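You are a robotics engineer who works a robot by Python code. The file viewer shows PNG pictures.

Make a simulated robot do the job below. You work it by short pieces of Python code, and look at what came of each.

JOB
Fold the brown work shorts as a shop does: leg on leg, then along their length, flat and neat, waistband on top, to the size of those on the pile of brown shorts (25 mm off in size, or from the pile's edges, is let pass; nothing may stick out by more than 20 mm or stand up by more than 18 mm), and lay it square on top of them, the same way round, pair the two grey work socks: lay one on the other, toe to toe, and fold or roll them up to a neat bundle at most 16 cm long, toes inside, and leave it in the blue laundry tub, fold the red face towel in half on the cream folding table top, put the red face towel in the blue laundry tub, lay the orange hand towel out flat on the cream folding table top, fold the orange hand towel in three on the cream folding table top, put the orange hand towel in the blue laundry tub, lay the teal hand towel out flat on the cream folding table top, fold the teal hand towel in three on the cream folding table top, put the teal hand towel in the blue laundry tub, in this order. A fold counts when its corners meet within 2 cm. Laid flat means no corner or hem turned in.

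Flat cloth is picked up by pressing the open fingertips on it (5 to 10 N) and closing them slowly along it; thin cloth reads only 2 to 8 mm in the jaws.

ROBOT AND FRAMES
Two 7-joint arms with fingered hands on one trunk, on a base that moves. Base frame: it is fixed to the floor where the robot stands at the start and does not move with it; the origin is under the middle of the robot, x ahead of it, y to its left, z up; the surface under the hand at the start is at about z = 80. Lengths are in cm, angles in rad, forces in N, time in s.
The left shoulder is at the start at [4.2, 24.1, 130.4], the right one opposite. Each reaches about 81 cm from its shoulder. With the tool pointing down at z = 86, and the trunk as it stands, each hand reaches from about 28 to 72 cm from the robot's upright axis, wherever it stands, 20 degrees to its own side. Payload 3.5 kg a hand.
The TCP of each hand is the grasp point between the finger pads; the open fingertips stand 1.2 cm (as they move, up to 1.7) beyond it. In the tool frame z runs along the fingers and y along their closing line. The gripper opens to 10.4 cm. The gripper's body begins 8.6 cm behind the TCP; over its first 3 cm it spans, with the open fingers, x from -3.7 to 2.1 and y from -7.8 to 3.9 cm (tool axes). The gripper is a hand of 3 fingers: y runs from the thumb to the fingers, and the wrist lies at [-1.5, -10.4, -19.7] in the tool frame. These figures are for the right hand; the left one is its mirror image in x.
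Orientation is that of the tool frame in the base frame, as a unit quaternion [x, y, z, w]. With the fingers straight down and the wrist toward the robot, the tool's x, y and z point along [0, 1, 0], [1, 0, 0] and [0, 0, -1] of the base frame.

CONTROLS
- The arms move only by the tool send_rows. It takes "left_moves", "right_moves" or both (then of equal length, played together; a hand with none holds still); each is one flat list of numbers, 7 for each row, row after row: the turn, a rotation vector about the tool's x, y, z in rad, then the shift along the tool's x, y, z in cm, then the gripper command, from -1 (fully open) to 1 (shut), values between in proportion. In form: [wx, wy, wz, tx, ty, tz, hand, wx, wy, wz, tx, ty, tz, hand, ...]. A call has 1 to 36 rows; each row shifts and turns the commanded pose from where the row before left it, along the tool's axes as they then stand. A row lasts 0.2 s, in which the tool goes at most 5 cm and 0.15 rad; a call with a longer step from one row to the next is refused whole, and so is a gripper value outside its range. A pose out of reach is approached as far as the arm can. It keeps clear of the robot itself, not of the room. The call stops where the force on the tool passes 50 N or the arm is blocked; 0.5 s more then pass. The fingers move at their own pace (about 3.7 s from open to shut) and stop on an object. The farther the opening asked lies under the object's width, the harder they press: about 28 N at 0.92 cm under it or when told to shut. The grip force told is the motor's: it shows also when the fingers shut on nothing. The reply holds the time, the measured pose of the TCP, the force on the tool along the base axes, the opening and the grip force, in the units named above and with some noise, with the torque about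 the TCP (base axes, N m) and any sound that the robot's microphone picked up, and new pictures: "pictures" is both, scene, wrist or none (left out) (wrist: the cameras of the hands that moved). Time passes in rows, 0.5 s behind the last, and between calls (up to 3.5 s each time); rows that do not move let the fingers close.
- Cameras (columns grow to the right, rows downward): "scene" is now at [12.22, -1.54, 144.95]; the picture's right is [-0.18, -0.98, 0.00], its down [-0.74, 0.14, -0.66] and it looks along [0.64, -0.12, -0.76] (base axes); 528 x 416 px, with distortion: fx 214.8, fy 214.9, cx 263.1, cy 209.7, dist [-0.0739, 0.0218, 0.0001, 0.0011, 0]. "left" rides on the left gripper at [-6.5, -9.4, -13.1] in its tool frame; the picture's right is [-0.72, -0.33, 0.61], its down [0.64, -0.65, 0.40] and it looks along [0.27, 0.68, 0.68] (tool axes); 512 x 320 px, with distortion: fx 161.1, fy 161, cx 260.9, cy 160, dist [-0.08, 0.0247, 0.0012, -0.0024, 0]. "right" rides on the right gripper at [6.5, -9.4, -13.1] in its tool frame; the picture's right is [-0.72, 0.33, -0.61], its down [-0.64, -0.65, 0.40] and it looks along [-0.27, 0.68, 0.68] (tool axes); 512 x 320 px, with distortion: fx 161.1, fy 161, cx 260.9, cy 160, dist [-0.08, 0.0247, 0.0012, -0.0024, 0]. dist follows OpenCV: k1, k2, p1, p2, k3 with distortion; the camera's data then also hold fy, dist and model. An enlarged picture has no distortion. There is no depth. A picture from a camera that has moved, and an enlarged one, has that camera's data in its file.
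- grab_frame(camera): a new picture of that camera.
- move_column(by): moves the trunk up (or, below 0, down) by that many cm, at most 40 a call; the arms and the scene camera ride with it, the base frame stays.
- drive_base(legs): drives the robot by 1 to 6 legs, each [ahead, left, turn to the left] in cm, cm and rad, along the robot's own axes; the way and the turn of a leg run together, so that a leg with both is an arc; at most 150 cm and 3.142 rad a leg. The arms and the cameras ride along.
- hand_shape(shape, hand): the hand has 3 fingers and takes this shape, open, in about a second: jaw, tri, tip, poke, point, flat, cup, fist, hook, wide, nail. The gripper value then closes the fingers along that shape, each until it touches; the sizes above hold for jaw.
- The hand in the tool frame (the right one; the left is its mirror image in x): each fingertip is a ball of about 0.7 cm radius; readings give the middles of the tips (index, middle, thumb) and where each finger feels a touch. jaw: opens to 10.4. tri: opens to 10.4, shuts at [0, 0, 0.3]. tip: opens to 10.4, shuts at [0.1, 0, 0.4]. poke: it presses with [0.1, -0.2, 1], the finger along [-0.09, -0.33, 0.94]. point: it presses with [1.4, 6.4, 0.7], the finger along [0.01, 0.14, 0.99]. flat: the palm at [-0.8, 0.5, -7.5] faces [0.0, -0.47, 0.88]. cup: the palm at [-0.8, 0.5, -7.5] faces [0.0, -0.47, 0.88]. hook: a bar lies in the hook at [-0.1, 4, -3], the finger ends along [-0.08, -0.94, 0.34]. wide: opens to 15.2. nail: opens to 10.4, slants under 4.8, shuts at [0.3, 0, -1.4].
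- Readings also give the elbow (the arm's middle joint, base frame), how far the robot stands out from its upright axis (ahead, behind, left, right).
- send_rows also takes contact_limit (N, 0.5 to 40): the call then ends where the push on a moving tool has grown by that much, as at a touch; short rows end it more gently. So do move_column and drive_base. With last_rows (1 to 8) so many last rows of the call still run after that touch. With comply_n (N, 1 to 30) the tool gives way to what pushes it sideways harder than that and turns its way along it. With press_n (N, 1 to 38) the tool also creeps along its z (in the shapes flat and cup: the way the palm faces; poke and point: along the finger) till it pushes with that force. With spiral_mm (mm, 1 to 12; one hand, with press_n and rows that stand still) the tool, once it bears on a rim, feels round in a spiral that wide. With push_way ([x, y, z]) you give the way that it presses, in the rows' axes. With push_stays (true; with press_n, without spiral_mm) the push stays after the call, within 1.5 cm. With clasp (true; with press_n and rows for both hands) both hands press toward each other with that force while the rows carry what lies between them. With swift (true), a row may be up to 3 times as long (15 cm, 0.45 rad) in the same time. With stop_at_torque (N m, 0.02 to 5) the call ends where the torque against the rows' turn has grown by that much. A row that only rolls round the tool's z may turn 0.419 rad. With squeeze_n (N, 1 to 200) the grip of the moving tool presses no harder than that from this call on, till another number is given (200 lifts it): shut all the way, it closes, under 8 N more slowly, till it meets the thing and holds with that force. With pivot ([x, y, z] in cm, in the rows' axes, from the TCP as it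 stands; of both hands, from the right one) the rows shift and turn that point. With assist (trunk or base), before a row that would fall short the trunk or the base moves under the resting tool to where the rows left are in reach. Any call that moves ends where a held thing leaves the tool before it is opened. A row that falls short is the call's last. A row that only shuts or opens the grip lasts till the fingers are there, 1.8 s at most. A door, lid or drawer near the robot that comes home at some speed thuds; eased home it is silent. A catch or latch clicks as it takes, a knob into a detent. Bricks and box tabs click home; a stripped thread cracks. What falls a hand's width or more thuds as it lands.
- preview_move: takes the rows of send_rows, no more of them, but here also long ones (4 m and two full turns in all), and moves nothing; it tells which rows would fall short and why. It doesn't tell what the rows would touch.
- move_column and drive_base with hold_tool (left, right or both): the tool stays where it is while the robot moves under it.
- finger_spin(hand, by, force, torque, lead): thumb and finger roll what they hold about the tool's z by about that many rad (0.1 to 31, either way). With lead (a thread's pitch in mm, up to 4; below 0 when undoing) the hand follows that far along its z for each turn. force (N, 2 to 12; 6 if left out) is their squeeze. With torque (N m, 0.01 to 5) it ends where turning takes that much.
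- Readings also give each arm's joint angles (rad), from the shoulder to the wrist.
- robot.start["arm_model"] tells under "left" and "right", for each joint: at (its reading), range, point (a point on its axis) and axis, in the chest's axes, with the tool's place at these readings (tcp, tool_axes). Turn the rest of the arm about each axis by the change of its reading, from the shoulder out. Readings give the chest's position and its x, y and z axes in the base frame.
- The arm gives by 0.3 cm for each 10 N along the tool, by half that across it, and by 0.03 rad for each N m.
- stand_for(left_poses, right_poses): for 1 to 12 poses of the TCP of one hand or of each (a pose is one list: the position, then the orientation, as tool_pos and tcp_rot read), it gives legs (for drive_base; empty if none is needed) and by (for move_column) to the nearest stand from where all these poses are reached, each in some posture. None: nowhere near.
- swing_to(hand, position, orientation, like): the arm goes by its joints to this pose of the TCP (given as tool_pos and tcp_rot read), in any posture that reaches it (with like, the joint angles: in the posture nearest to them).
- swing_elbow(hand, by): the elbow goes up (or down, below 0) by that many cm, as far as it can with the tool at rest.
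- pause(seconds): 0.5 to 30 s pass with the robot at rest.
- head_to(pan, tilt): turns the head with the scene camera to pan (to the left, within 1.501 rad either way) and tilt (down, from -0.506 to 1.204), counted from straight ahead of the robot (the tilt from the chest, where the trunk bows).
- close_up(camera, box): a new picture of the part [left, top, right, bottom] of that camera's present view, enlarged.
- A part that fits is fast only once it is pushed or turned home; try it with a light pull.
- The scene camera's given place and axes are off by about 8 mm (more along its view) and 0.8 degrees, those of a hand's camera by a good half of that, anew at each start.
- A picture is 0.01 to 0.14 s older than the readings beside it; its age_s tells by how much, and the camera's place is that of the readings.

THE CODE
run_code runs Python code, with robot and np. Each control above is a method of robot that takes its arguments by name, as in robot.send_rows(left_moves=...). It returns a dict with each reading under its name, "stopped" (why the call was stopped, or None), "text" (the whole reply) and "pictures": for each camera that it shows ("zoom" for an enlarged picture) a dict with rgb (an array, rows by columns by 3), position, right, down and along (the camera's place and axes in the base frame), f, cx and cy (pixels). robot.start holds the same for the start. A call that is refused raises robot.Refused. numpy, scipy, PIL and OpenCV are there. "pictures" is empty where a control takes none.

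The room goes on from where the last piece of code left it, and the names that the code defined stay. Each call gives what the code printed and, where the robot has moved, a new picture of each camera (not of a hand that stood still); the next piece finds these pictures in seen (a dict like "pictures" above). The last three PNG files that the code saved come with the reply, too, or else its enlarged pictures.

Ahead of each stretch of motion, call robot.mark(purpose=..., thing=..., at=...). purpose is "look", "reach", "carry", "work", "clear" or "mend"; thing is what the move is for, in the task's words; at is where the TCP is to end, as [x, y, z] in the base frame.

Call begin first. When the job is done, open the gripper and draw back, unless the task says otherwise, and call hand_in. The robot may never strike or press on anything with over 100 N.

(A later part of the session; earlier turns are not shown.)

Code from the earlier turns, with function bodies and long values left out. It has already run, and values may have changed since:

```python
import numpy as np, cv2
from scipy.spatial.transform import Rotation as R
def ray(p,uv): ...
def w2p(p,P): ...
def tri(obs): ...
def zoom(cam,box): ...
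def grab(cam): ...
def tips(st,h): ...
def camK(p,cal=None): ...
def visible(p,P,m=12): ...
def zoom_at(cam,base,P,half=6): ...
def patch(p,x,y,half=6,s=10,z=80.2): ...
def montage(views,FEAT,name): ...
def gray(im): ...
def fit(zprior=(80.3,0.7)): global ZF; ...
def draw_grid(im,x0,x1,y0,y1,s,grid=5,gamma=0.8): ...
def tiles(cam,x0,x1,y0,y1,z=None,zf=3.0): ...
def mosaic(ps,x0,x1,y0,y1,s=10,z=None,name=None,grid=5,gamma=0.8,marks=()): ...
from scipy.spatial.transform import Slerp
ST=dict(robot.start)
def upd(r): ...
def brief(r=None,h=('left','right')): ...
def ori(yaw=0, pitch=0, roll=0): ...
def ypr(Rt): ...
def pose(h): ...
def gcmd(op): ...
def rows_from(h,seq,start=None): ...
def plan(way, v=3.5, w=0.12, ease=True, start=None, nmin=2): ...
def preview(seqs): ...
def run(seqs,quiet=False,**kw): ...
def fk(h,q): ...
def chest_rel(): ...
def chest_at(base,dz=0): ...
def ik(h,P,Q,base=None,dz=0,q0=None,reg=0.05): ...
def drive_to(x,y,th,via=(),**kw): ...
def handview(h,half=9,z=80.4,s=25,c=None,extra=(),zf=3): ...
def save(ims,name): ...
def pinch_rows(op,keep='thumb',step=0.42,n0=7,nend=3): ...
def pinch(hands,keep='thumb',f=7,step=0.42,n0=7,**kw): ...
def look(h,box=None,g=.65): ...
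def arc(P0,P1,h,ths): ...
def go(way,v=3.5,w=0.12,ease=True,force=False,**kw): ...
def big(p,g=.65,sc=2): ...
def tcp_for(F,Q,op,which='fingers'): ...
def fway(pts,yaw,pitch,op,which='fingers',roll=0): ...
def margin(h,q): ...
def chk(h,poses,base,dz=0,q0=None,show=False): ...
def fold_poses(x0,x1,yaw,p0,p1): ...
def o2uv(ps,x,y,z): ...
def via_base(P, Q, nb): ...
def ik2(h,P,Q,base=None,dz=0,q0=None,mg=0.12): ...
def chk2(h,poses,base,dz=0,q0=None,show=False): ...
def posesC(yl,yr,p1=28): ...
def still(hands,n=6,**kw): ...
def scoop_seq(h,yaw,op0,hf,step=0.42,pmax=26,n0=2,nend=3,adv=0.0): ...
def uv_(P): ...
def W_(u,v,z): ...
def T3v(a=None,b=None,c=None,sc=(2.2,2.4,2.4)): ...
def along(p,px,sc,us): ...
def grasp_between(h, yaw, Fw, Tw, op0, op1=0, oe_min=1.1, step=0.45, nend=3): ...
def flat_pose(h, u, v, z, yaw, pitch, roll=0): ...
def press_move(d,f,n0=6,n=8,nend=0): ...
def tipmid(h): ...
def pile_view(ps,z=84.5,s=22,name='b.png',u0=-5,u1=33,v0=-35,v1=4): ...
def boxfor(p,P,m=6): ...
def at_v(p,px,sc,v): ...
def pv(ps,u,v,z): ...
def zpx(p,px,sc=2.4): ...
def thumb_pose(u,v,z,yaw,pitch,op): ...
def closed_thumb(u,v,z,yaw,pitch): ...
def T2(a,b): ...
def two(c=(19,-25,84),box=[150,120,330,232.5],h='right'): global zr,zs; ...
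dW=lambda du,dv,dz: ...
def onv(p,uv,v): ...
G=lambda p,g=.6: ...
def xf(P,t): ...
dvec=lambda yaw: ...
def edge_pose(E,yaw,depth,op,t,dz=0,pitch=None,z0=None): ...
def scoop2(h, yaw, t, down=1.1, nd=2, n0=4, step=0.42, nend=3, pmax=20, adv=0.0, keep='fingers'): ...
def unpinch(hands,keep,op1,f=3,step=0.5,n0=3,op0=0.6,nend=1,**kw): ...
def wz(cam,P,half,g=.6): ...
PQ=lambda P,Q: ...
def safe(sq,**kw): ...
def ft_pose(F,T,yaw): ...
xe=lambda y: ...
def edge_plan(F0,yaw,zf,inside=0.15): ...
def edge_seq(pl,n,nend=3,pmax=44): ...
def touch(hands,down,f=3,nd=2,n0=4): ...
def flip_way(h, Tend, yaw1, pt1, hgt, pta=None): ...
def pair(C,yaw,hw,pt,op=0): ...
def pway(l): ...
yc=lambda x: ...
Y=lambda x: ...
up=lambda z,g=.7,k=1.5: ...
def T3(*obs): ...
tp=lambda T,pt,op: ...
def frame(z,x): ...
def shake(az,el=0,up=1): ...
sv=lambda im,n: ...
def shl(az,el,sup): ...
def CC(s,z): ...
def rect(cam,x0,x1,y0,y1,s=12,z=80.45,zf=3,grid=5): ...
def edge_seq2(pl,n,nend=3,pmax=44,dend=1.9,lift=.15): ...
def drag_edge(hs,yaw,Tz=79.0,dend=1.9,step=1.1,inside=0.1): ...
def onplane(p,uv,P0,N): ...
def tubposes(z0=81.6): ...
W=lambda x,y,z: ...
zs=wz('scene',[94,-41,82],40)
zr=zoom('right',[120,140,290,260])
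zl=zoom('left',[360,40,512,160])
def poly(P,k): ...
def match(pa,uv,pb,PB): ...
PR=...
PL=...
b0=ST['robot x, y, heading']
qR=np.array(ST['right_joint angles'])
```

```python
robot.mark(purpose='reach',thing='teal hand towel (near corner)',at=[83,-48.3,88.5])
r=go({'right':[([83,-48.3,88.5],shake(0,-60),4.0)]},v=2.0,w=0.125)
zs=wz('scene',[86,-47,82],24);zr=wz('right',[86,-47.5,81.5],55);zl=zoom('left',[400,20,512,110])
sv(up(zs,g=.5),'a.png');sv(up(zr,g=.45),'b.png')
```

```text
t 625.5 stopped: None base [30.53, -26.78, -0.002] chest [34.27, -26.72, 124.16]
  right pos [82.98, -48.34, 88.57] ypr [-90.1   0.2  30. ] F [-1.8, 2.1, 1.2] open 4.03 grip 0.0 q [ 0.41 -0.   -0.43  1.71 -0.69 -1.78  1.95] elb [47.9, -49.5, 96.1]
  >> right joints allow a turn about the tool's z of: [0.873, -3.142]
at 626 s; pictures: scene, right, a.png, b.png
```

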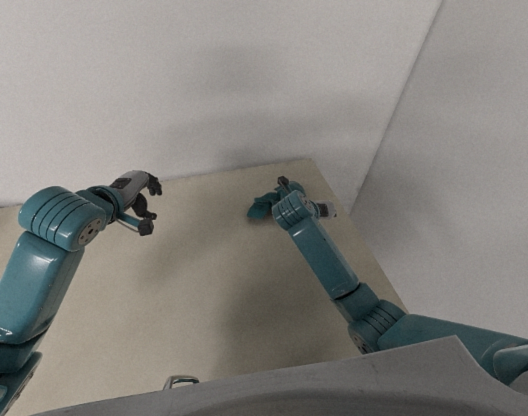

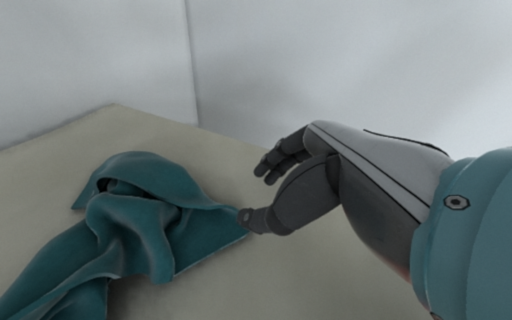

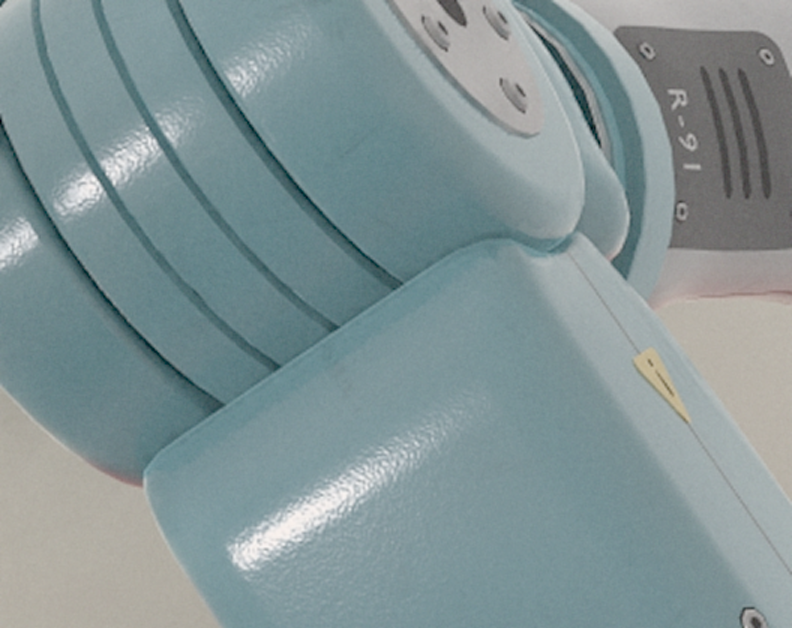

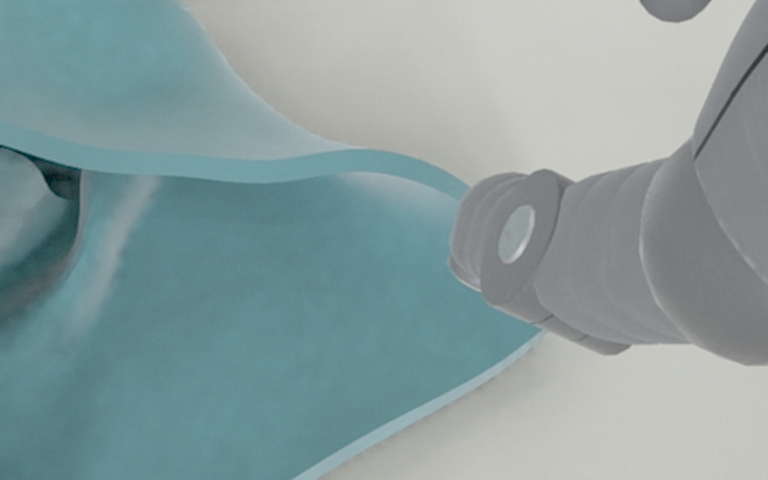

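```python
c0=np.array([44.75,-28.02,138.56])
Xs=[(84.47,-48.37,77.32),(103.97,-58.89,50.35),(84.72,-48.79,80.82),(87.16,-49.29,79.87),(88.45,-48.82,80.63),(91.02,-48.42,79.35),(88.4,-45.73,84.98),(90.67,-45.1,84.89)]
PB=poly([(500,215),(465,190),(430,172),(390,160),(350,158),(310,165),(260,171),(200,167),(130,161),(80,155),(30,141),(0,134)],1.5)
cb,VB=ray(zr,PB)
for X in Xs:
    va=np.array(X)-c0;va/=np.linalg.norm(va);N=np.cross(va,VB);e=np.abs((cb-c0)@N.T)/np.linalg.norm(N,axis=1);i=e.argmin()
    t=np.linalg.lstsq(np.c_[va,-VB[i]],cb-c0,rcond=None)[0];print((c0+t[0]*va).round(2),round(e[i],2),PB[i]*1.5)
print(cb)
for uv in [(540,338),(450,395),(300,478)]: print(onplane(zr,uv,[0,0,80.5],[0,0,1]))
```

```text
[122.59 -67.9   18.55] 0.0 [ 71.47 152.61]
[ 96.88 -55.19  60.91] 0.0 [220.48 168.37]
[ 91.13 -52.12  71.56] 0.0 [299.61 166.25]
[ 88.62 -50.02  77.85] 0.0 [337.37 160.21]
[ 84.54 -46.96  85.81] 0.0 [460.56 187.72]
[ 88.39 -47.26  82.71] 0.0 [273.55 169.37]
[ 90.78 -46.69  82.06] 0.0 [150.96 162.8 ]
[ 94.61 -46.56  80.29] 0.08 [  0.36 134.09]
[ 82.28 -39.18 102.9 ]
[ 82.46 -47.12  80.5 ]
[ 83.67 -45.48  80.5 ]
[ 85.57 -43.22  80.5 ]
at 626 s; pictures: none, as the robot has not moved
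```

```python
for X in Xs[1:6]:
    va=np.array(X)-c0;va/=np.linalg.norm(va);out=[]
    for z in np.arange(80.5,84.6,.5):
        P=c0+va*(z-c0[2])/va[2];uv=w2p(zr,P[None])[0];k=np.linalg.norm(PB-uv,axis=1);out.append((round(float(z),1),P[:2].round(1).tolist(),round(float(k.min()*1.5))))
    print(out)
sv(up(grab('left'),k=2),'a.png')
```

```text
[(80.5, [83.7, -48.3], 43), (81.0, [83.4, -48.2], 51), (81.5, [83.1, -48.0], 63), (82.0, [82.7, -47.8], 76), (82.5, [82.4, -47.6], 91), (83.0, [82.1, -47.5], 107), (83.5, [81.7, -47.3], 125), (84.0, [81.4, -47.1], 144), (84.5, [81.0, -46.9], 165)]
[(80.5, [84.9, -48.9], 18), (81.0, [84.6, -48.7], 14), (81.5, [84.2, -48.5], 9), (82.0, [83.9, -48.4], 10), (82.5, [83.6, -48.2], 25), (83.0, [83.2, -48.0], 41), (83.5, [82.9, -47.8], 58), (84.0, [82.5, -47.6], 76), (84.5, [82.2, -47.5], 96)]
[(80.5, [86.7, -49.1], 13), (81.0, [86.3, -48.9], 12), (81.5, [86.0, -48.7], 12), (82.0, [85.6, -48.5], 10), (82.5, [85.3, -48.3], 7), (83.0, [84.9, -48.2], 4), (83.5, [84.5, -48.0], 1), (84.0, [84.2, -47.8], 7), (84.5, [83.8, -47.6], 13)]
[(80.5, [88.5, -48.9], 14), (81.0, [88.2, -48.7], 10), (81.5, [87.8, -48.5], 5), (82.0, [87.4, -48.3], 0), (82.5, [87.0, -48.1], 3), (83.0, [86.7, -48.0], 6), (83.5, [86.3, -47.8], 9), (84.0, [85.9, -47.6], 9), (84.5, [85.5, -47.4], 8)]
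[(80.5, [90.1, -48.0], 13), (81.0, [89.7, -47.9], 11), (81.5, [89.3, -47.7], 9), (82.0, [88.9, -47.5], 6), (82.5, [88.6, -47.3], 2), (83.0, [88.2, -47.2], 3), (83.5, [87.8, -47.0], 8), (84.0, [87.4, -46.8], 13), (84.5, [87.0, -46.6], 19)]
at 626 s; pictures: a.png
```

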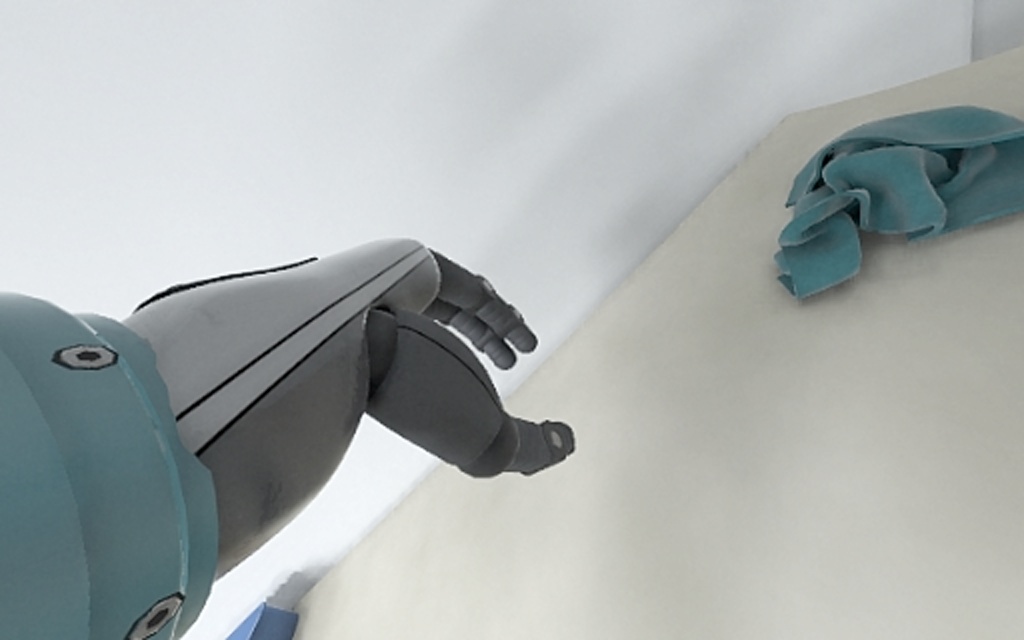

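```python
Qg=shake(0,-74);Tt=np.array([85.1,-47.15,81.2]);Pg=tcp_for(Tt,Qg,3.0,'thumb');print(Pg)
robot.mark(purpose='reach',thing='teal hand towel (near corner)',at=[float(x) for x in Pg])
r=go({'right':[(Pg+[-.4,0.3,2.6],Qg,3.0),(Pg,Qg,3.0)]},v=1.0)
print(tips(ST,'right').round(2))
sv(look('right',[180,130,330,240],g=.5),'b.png')
```

```text
[ 85.02 -49.37  81.47]
t 627.8 stopped: None base [30.52, -26.79, -0.002] chest [34.23, -26.71, 124.12]
  right pos [85.06, -49.36, 81.55] ypr [-89.8   0.   16.2] F [-1.9, 0.6, 4.1] open 3.15 grip 0.2 q [ 0.56 -0.03 -0.38  1.3  -0.56 -1.71  1.92] elb [52.0, -48.9, 98.1]
  >> right_touch: [-, [-1.52, 1.94, 1.12], -] | right joints allow a turn about the tool's z of: [1.571, -2.443]
[[ 85.78 -51.7   81.34]
 [ 84.12 -51.59  81.02]
 [ 85.13 -47.1   81.25]]
at 628 s; pictures: scene, right, b.png
```

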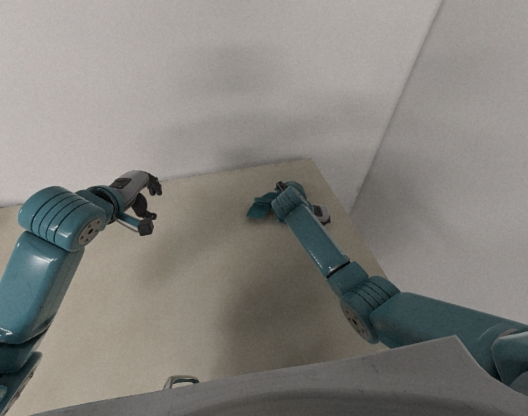

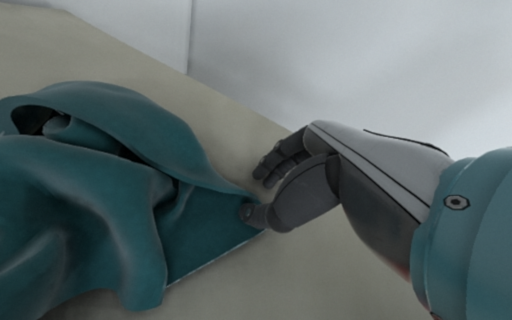

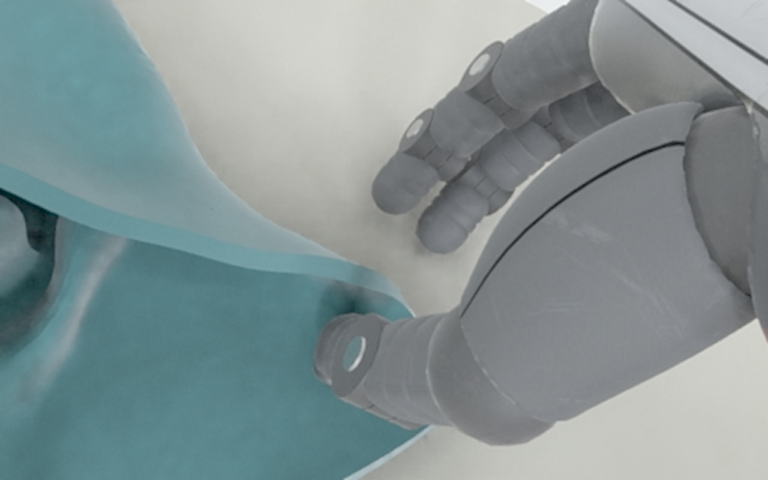

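```python
p0,Q0=pose('right');ops=[2.5,2.0,1.5,1.0,0.5,0,0,0,0]
sq={'right':[(p0+Q0.apply([0,-(3.1-max(o,.45))/2,0])+[0,0,.07],Q0,o) for o in ops]}
r=safe(sq,squeeze_n=14)
print(ST['right_fingertips'])
sv(look('right',[200,145,320,230],g=.5),'b.png')
```

```text
t 630.5 stopped: None base [30.53, -26.79, -0.002] chest [34.27, -26.72, 124.15]
  right pos [85.05, -48.01, 81.47] ypr [-89.8  -0.1  16.1] F [-0.9, 0.7, 1.2] open 0.93 grip 10.1 q [ 0.59 -0.02 -0.45  1.28 -0.51 -1.74  1.98] elb [52.6, -49.1, 98.5]
  >> right joints allow a turn about the tool's z of: [1.396, -2.443]
[[0.56, 1.06, 0.26], [-1.15, 1.01, 0.27], [0.15, -0.51, 0.15]]
at 631 s; pictures: scene, right, b.png
```

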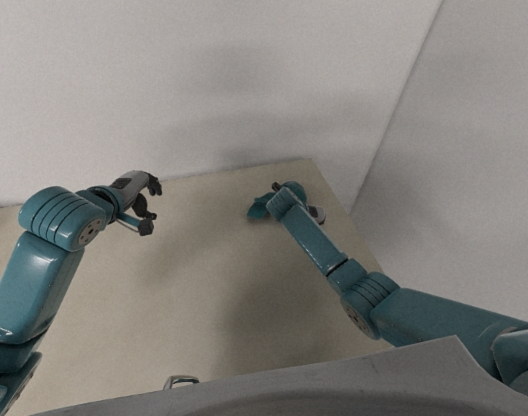

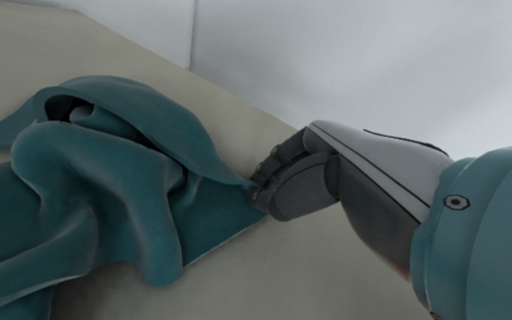

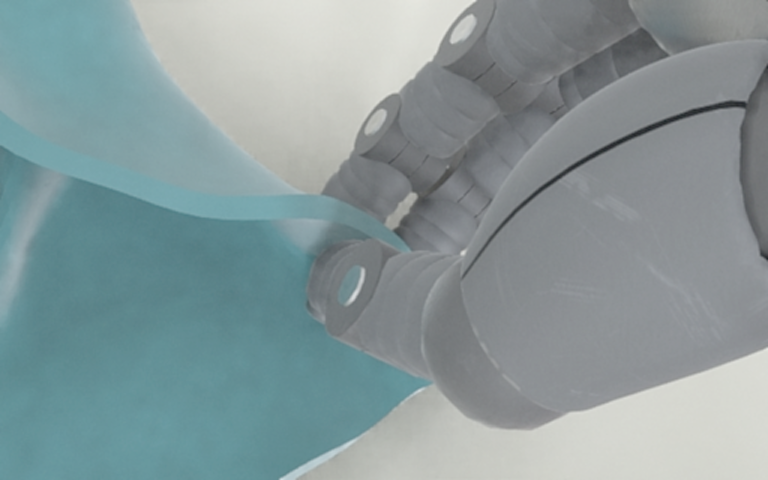

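```python
robot.mark(purpose='work',thing='teal hand towel (lift it by its corner to open it)',at=[91,-30,140])
p0,Q0=pose('right');Q1=ori(15,42);sl=Slerp([0,1],R.concatenate([Q0,Q1]))
r=go({'right':[(p0+[.4,.3,3],Q0,0),(p0+[3,2,11],sl(.15),0)]},v=1.3)
print(ST['right_fingertips'])
sv(look('right',[140,120,340,300],g=.5),'b.png')
```

```text
t 633.3 stopped: None base [30.53, -26.78, -0.002] chest [34.28, -26.72, 124.1]
  right pos [88.11, -45.97, 92.49] ypr [-76.    6.7  19.4] F [-1.5, 1.0, 0.3] open 0.31 grip 14.4 q [ 0.7   0.03 -0.56  1.51 -0.52 -1.85  1.71] elb [55.1, -50.2, 100.2]
  >> right joints allow a turn about the tool's z of: [1.92, -5.061]
[[0.57, 0.84, 0.36], [-1.03, 0.61, 0.26], [0.08, -0.42, 0.13]]
at 634 s; pictures: scene, right, b.png
```

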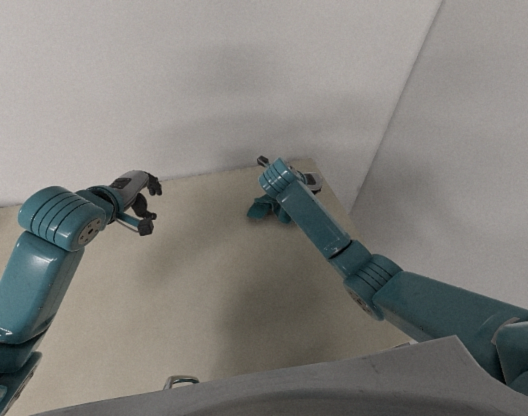

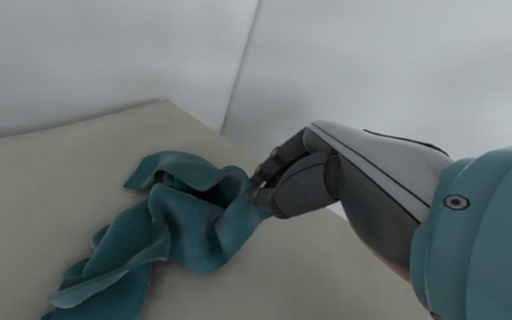

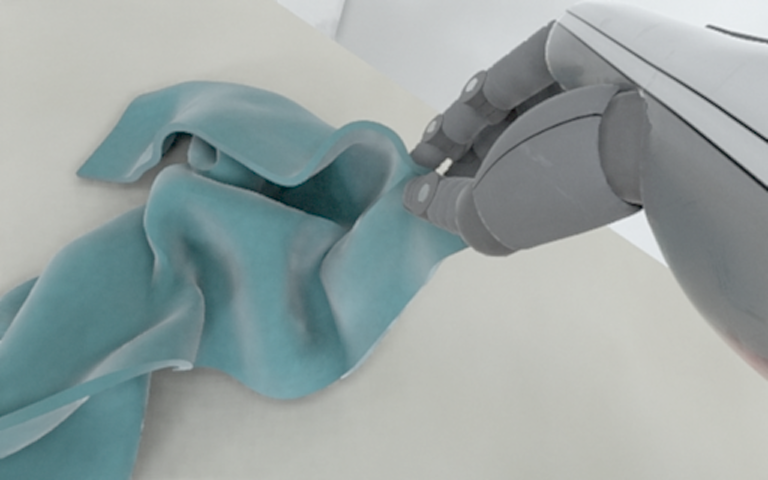

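```python
sv(look('right',[225,165,295,215],g=.5),'b.png');sv(up(zoom('left',[400,0,512,110]),g=.5),'a.png')
```

```text
at 634 s; pictures: b.png, a.png
```

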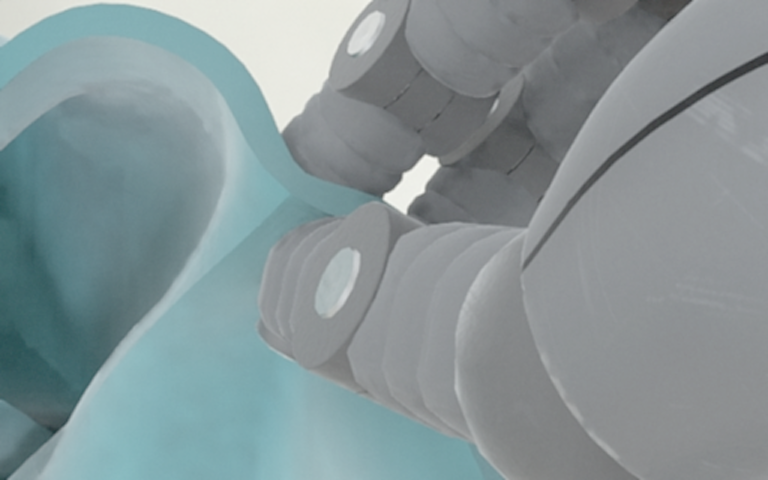

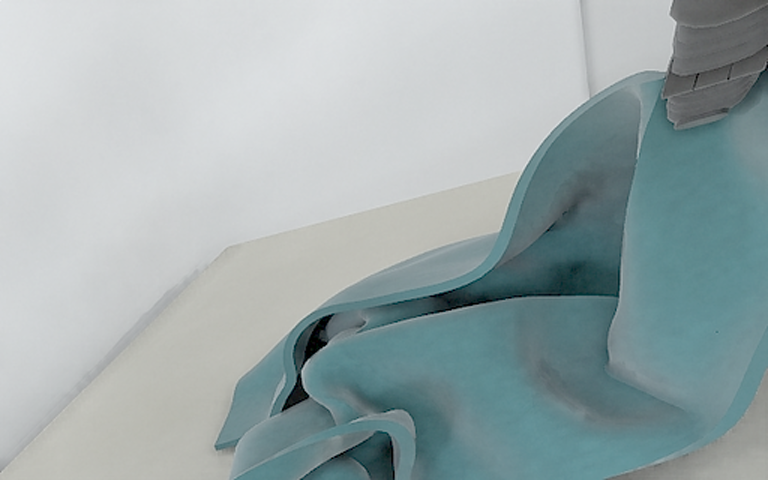

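```python
r=go({'right':[([91,-42,104],sl(.55),0),([92.5,-38,120],sl(.9),0)]},v=1.9,w=0.11)
print(ST['right_fingertips'])
sv(look('right',[225,165,295,215],g=.5),'b.png')
```

```text
t 637.7 stopped: None base [30.52, -26.78, -0.002] chest [34.29, -26.72, 124.09]
  right pos [92.61, -38.09, 119.96] ypr [ 1.1 39.7  6.4] F [-2.1, 1.4, 0.7] open 0.29 grip 14.0 q [ 1.09  0.38 -0.66  1.95  0.15 -1.37  0.79] elb [61.4, -60.4, 110.0]
  >> right joints allow a turn about the tool's z of: [1.571, -3.84]
[[0.59, 0.91, 0.39], [-1.1, 0.59, 0.3], [0.08, -0.42, 0.13]]
at 639 s; pictures: scene, right, b.png
```

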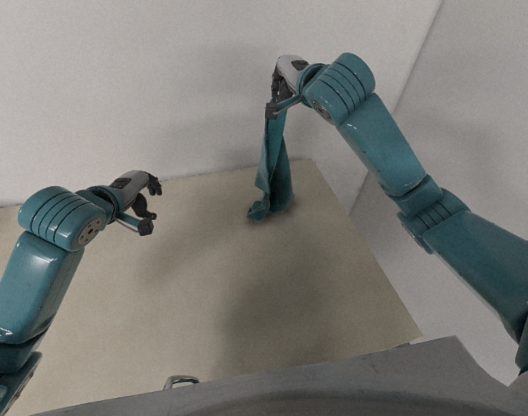

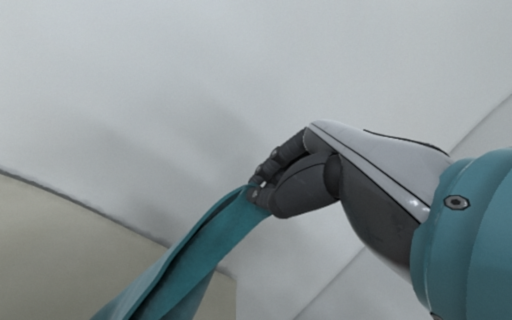

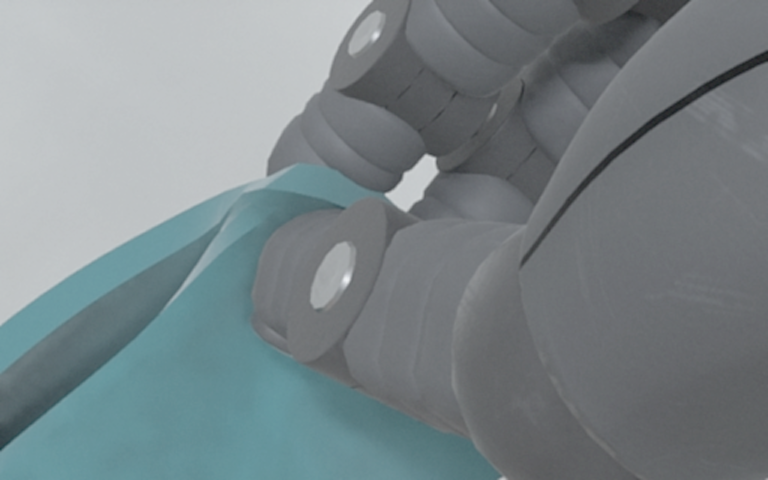

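```python
r=go({'right':[([92.5,-34,130],ori(10,42),0),([91.5,-31,140],ori(15,42),0)]},v=1.6,w=0.11)
upd(robot.head_to(pan=0.0,tilt=0.55))
sv(up(zoom('scene',[190,70,400,310]),g=.55),'a.png');sv(up(grab('left'),k=2,g=.5),'b.png');sv(look('right',[225,165,295,215],g=.5),'c.png')
```

```text
t 643.1 stopped: None base [30.53, -26.78, -0.002] chest [34.28, -26.72, 124.27]
  right pos [91.48, -30.95, 139.95] ypr [15.5 41.8 -0.4] F [-1.9, 1.4, 0.9] open 0.28 grip 14.0 q [ 1.68  0.22 -0.72  1.6   0.5  -1.45  0.65] elb [66.0, -55.5, 126.6]
  >> right joints allow a turn about the tool's z of: [1.745, -1.745]
at 647 s; pictures: scene, right, a.png, b.png, c.png
```

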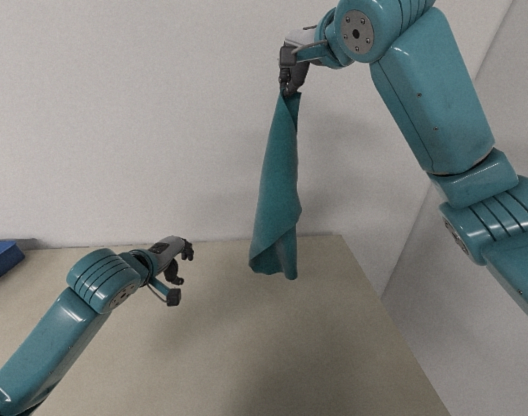

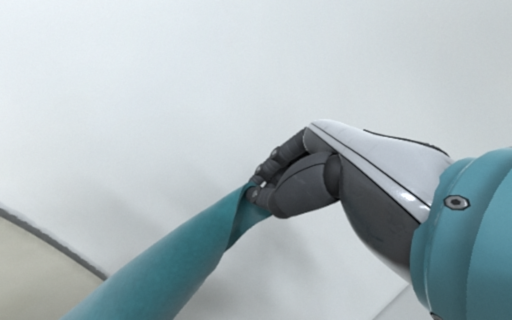

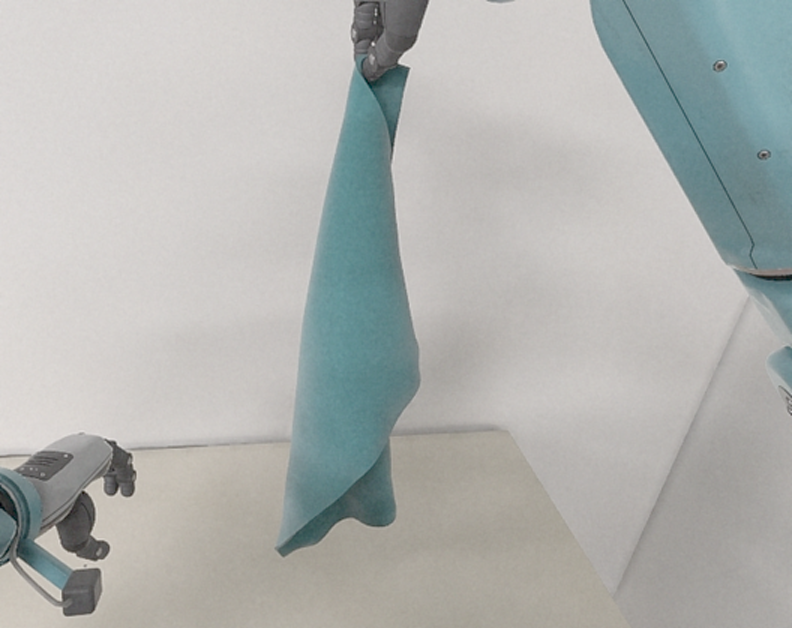

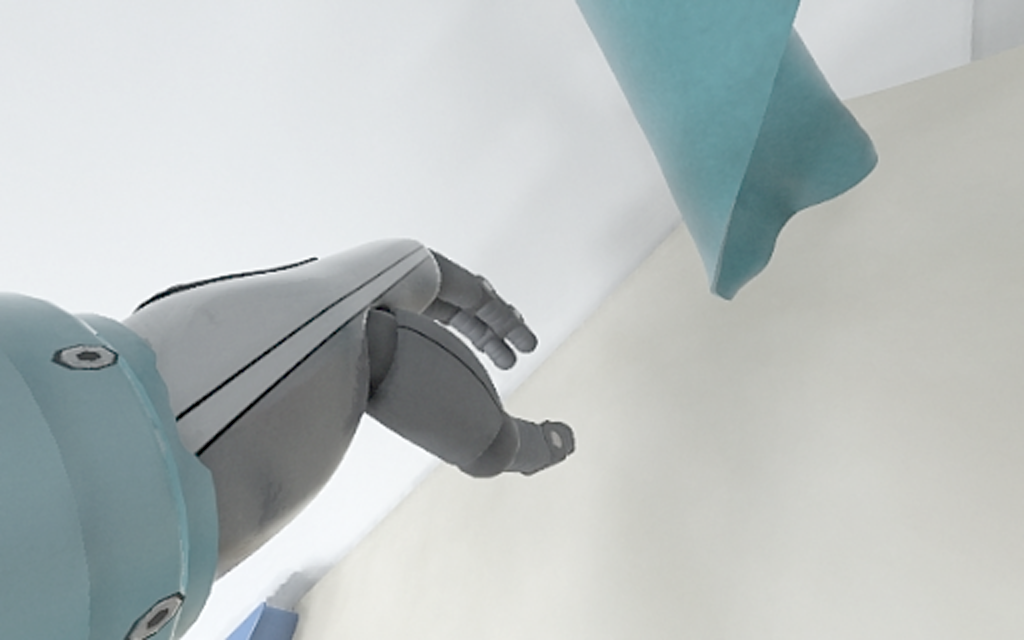

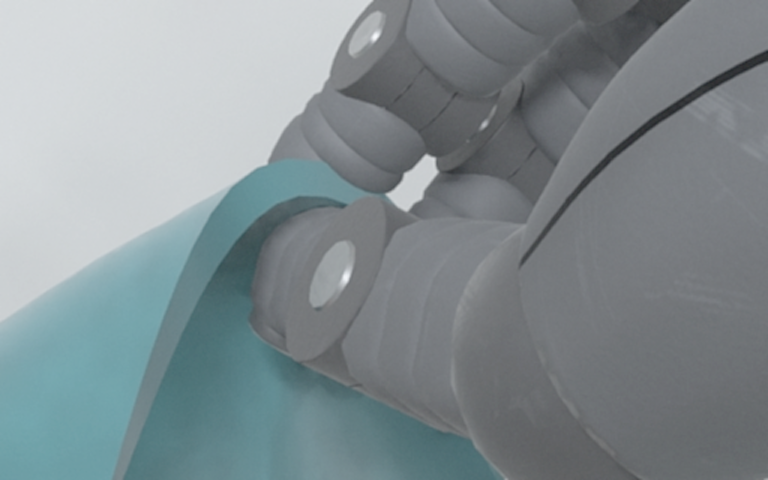

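```python
zs=zoom('scene',[230,180,340,290]);z2=zoom('scene',[240,80,340,190]);
sv(up(zs,g=.55),'a.png');sv(up(z2,g=.55),'b.png');sv(up(zoom('right',[40,170,290,320]),g=.55),'c.png')
Cc=pose('right')[0]
for uv in [(283,555),(420,370)]: pass
ps=grab('scene')
for uv in [(249,263),(301,208),(292,279)]: print(onplane(ps,np.array(uv)*1.5,[91,0,0],[1,0,0]))
```

```text
[ 91.   -21.75  94.45]
[ 91.   -35.49 113.57]
[ 91.   -35.05  87.42]
at 651 s; pictures: a.png, b.png, c.png
```

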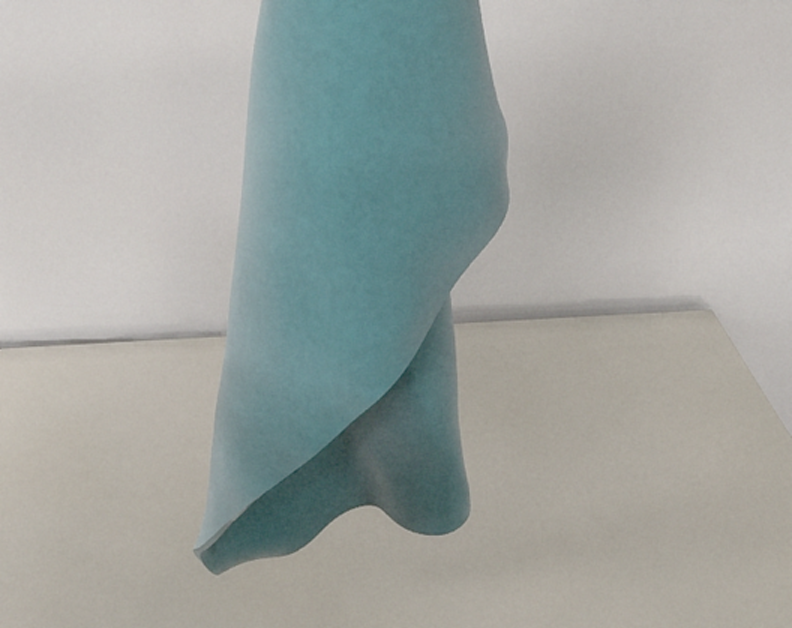

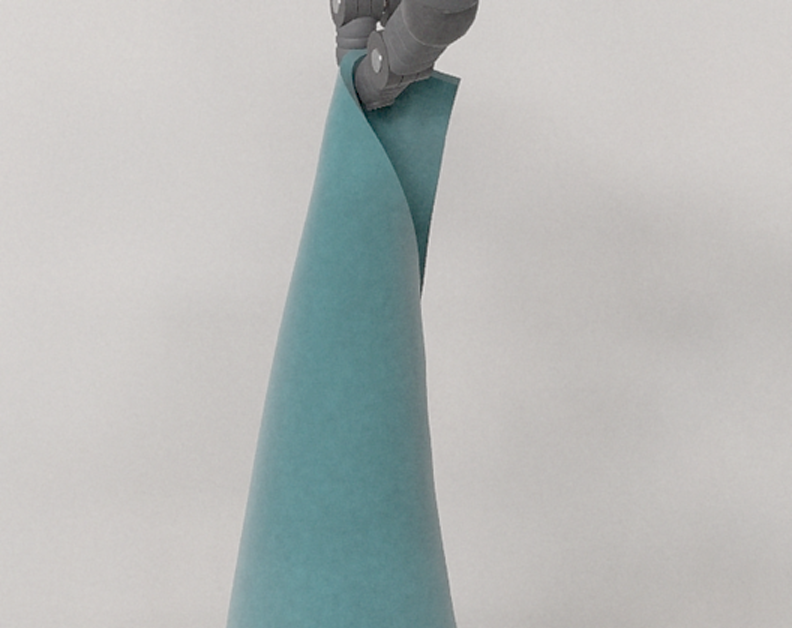

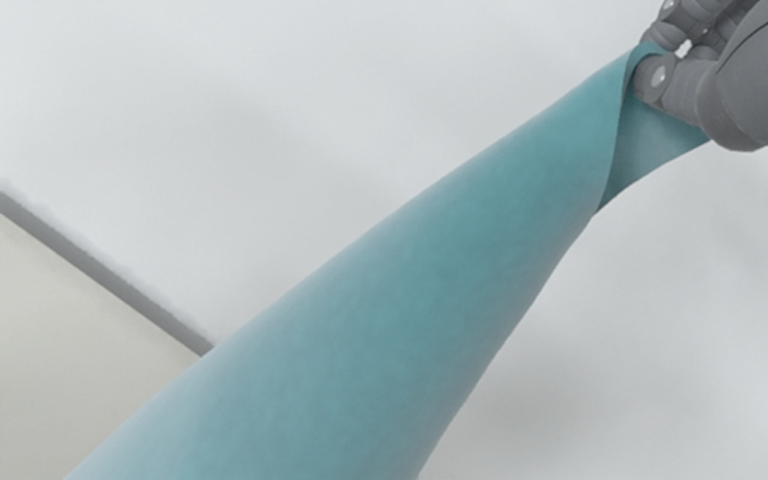

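```python
def shr(az,el,sup): return shake(az,el,1)*R.from_euler('z',sup,degrees=True)
b0=ST['robot x, y, heading'];qR=np.array(ST['right_joint angles'])
for P in ([92,-33,138],[96,-36,137],[100,-38,136]):
    print(P)
    for az in (-15,0,15,30):
        row=[]
        for el in (0,-15,-30,-45):
            best=None;q0=qR
            for sup in (-45,-30,-15,0,15,30,45,60,75):
                q,e,pts=ik2('right',P,shr(az,el,sup),b0,0,q0,mg=.04);q0=q
                if e<.3: best=sup
            row.append(best)
        print('  az',az,row)
```

```text
[92, -33, 138]
  az -15 [-15, -30, -15, -30]
  az 0 [30, 0, 15, 0]
  az 15 [60, 15, 30, 30]
  az 30 [75, 30, 60, 45]
[96, -36, 137]
  az -15 [15, 15, -15, -30]
  az 0 [45, 30, 30, 0]
  az 15 [75, 45, 60, 15]
  az 30 [75, 60, 75, 30]
[100, -38, 136]
  az -15 [15, 0, -15, -45]
  az 0 [45, 45, 15, -15]
  az 15 [75, 75, 45, 0]
  az 30 [75, 75, 45, 15]
at 651 s; pictures: none, as the robot has not moved
```

```python
robot.mark(purpose='reach',thing='teal hand towel (second corner)',at=[79,-22,113])
r=go({'right':[([94,-34.5,138],shr(10,-20,0),0)],'left':[([79,-22,113],shake(-25,5,-1),3.5)]},v=2.0,w=0.085)
upd(robot.pause(seconds=2.0))
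sv(up(zoom('scene',[190,70,400,310]),g=.55),'a.png');sv(up(grab('left'),k=2,g=.5),'b.png');sv(look('right',[200,140,340,260],g=.5),'c.png')
```

```text
t 657.2 stopped: None base [30.53, -26.79, -0.002] chest [34.31, -26.72, 124.06]
  right pos [94.01, -34.5, 137.93] ypr [-80.1   0.3  69.9] F [-4.0, 1.8, 1.0] open 0.29 grip 13.5 q [ 1.67 -0.02 -0.86  1.4  -0.13 -1.98  2.26] elb [66.4, -48.0, 125.6]
  left pos [79.0, -21.91, 113.0] ypr [ 65.1  -0.2 -94.9] F [-2.8, -0.4, 7.2] open 3.53 grip 0.1 q [ 0.29  0.04 -0.87  2.17 -1.18 -1.25  2.5 ] elb [43.7, -3.8, 94.5]
  >> left joints allow a turn about the tool's z of: [6.283, -0.349] | right joints allow a turn about the tool's z of: [0.698, -6.283]
at 660 s; pictures: scene, right, left, a.png, b.png, c.png
```

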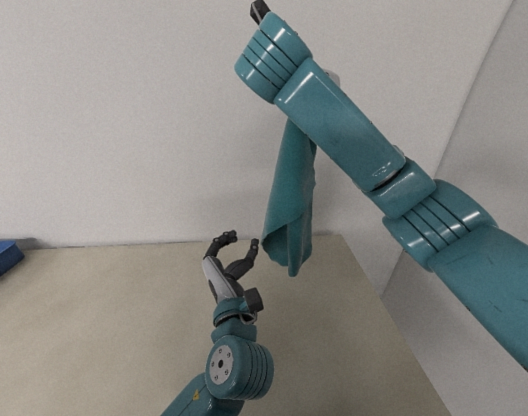

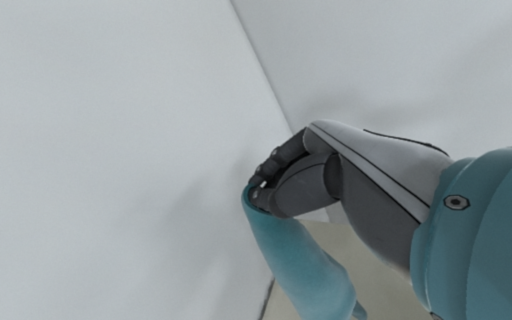

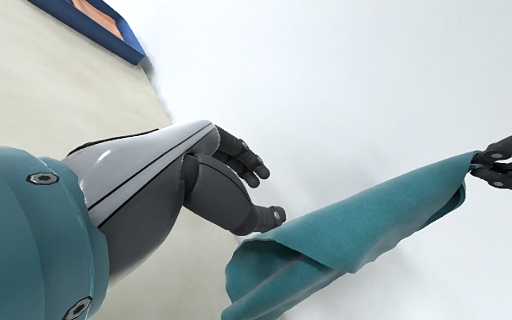

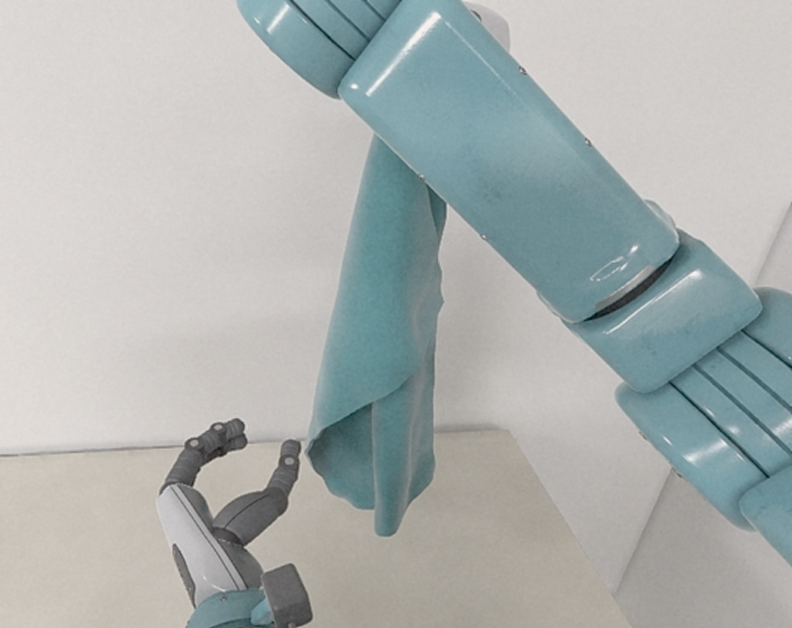

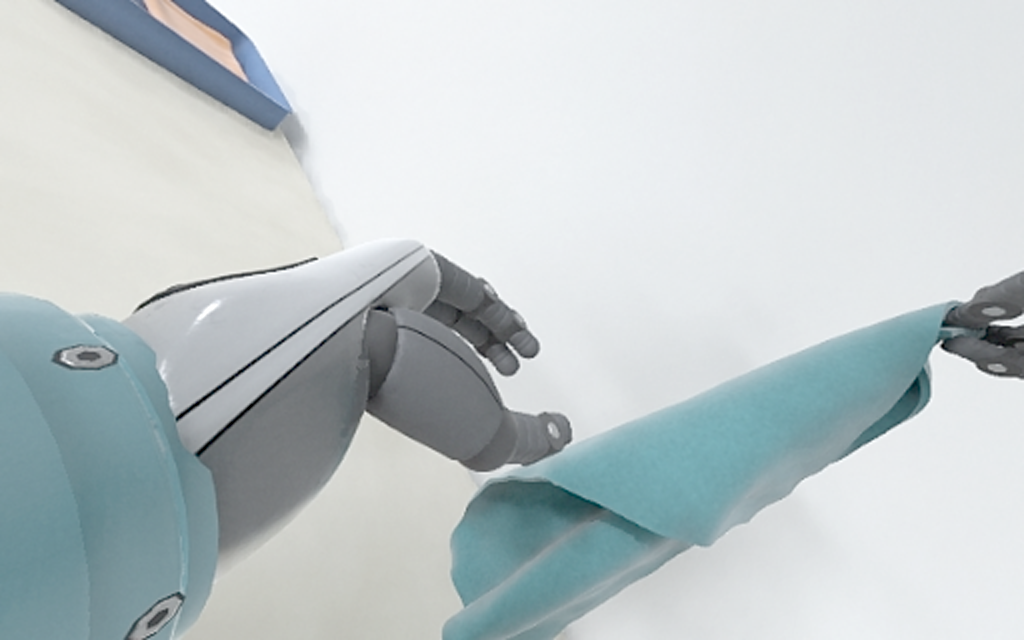

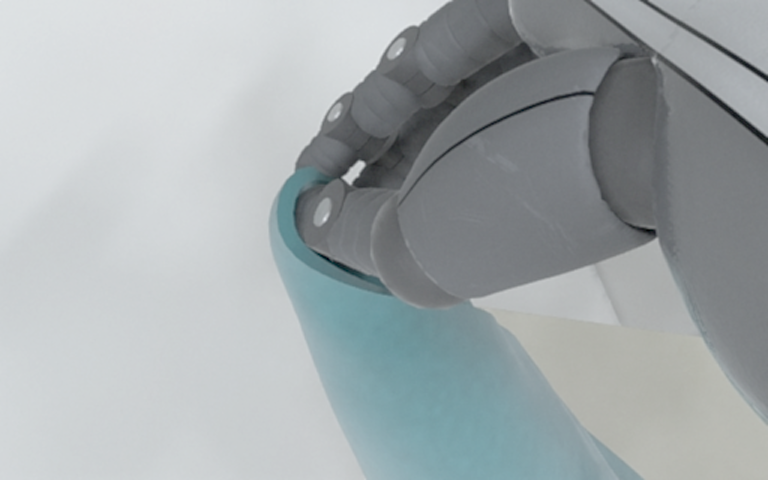

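```python
robot.mark(purpose='work',thing='teal hand towel (turn its second corner toward the left hand)',at=[97,-36.5,137])
r=go({'right':[([95.5,-35.5,137.5],shr(20,-22,35),0),([97,-36.5,137],shr(25,-27,72),0)]},v=1.5,w=0.08)
upd(robot.pause(seconds=2.0))
sv(up(zoom('scene',[190,70,400,310]),g=.55),'a.png');sv(up(grab('left'),k=2,g=.5),'b.png');sv(look('right',[200,140,340,260],g=.5),'c.png')
```

```text
t 663.2 stopped: None base [30.53, -26.79, -0.002] chest [34.28, -26.73, 124.16]
  right pos [97.05, -36.47, 137.06] ypr [-119.6  -58.4   31.1] F [-3.4, 1.6, 1.3] open 0.29 grip 13.8 q [ 2.04 -0.05 -0.72  0.57  0.77 -1.84  2.94] elb [63.5, -47.5, 136.7]
  >> right joints allow a turn about the tool's z of: [0.175, -4.887]
at 666 s; pictures: scene, right, a.png, b.png, c.png
```

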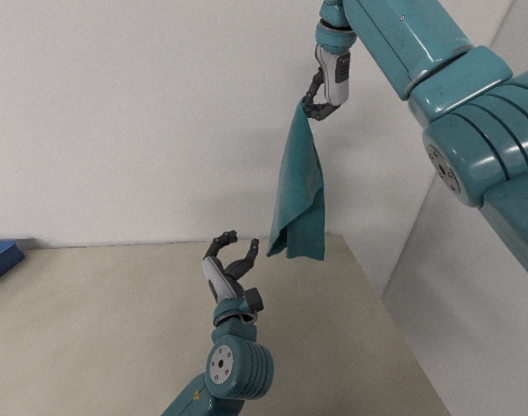

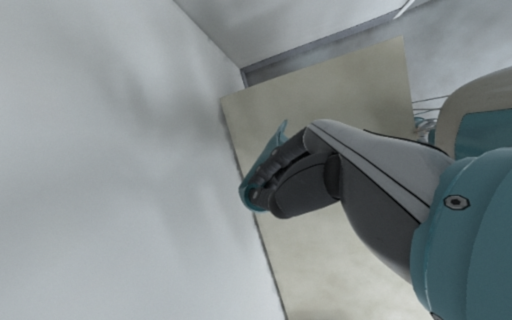

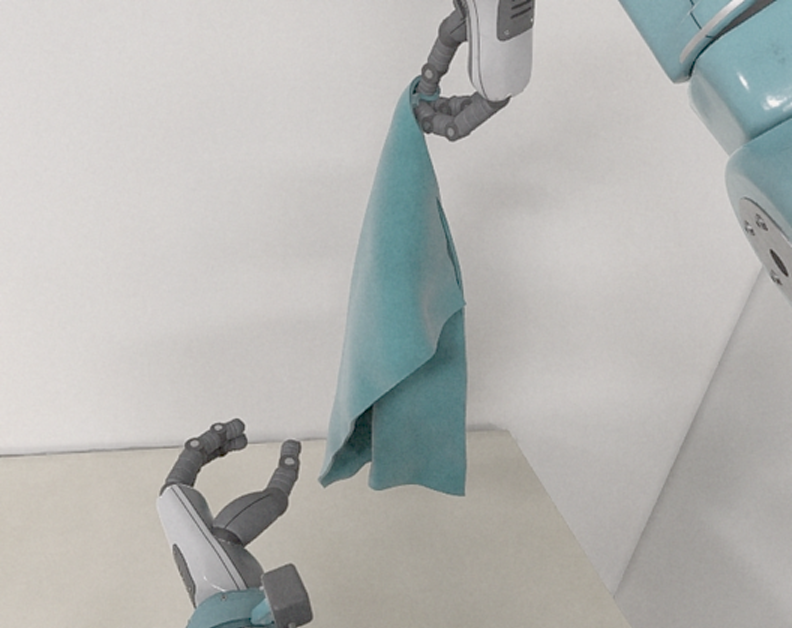

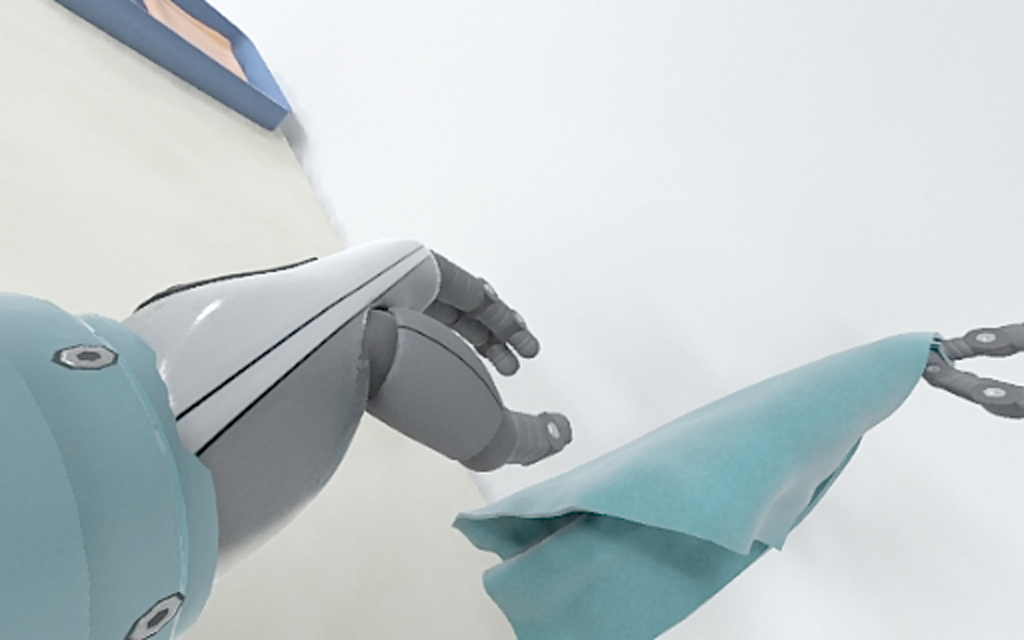

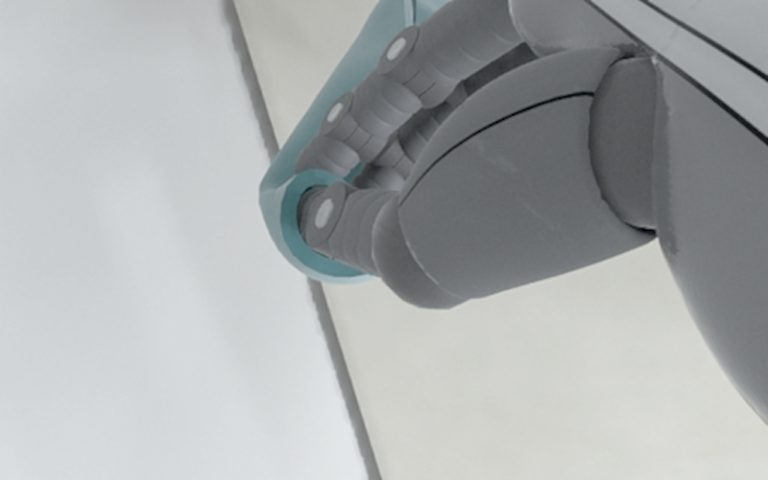

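```python
zs=zoom('scene',[270,150,350,230]);zl=zoom('left',[320,200,450,300])
sv(up(zs,g=.55),'a.png');sv(up(zl,g=.55),'b.png');sv(up(zoom('right',[230,105,330,185]),g=.55),'c.png')
```

```text
at 666 s; pictures: a.png, b.png, c.png
```

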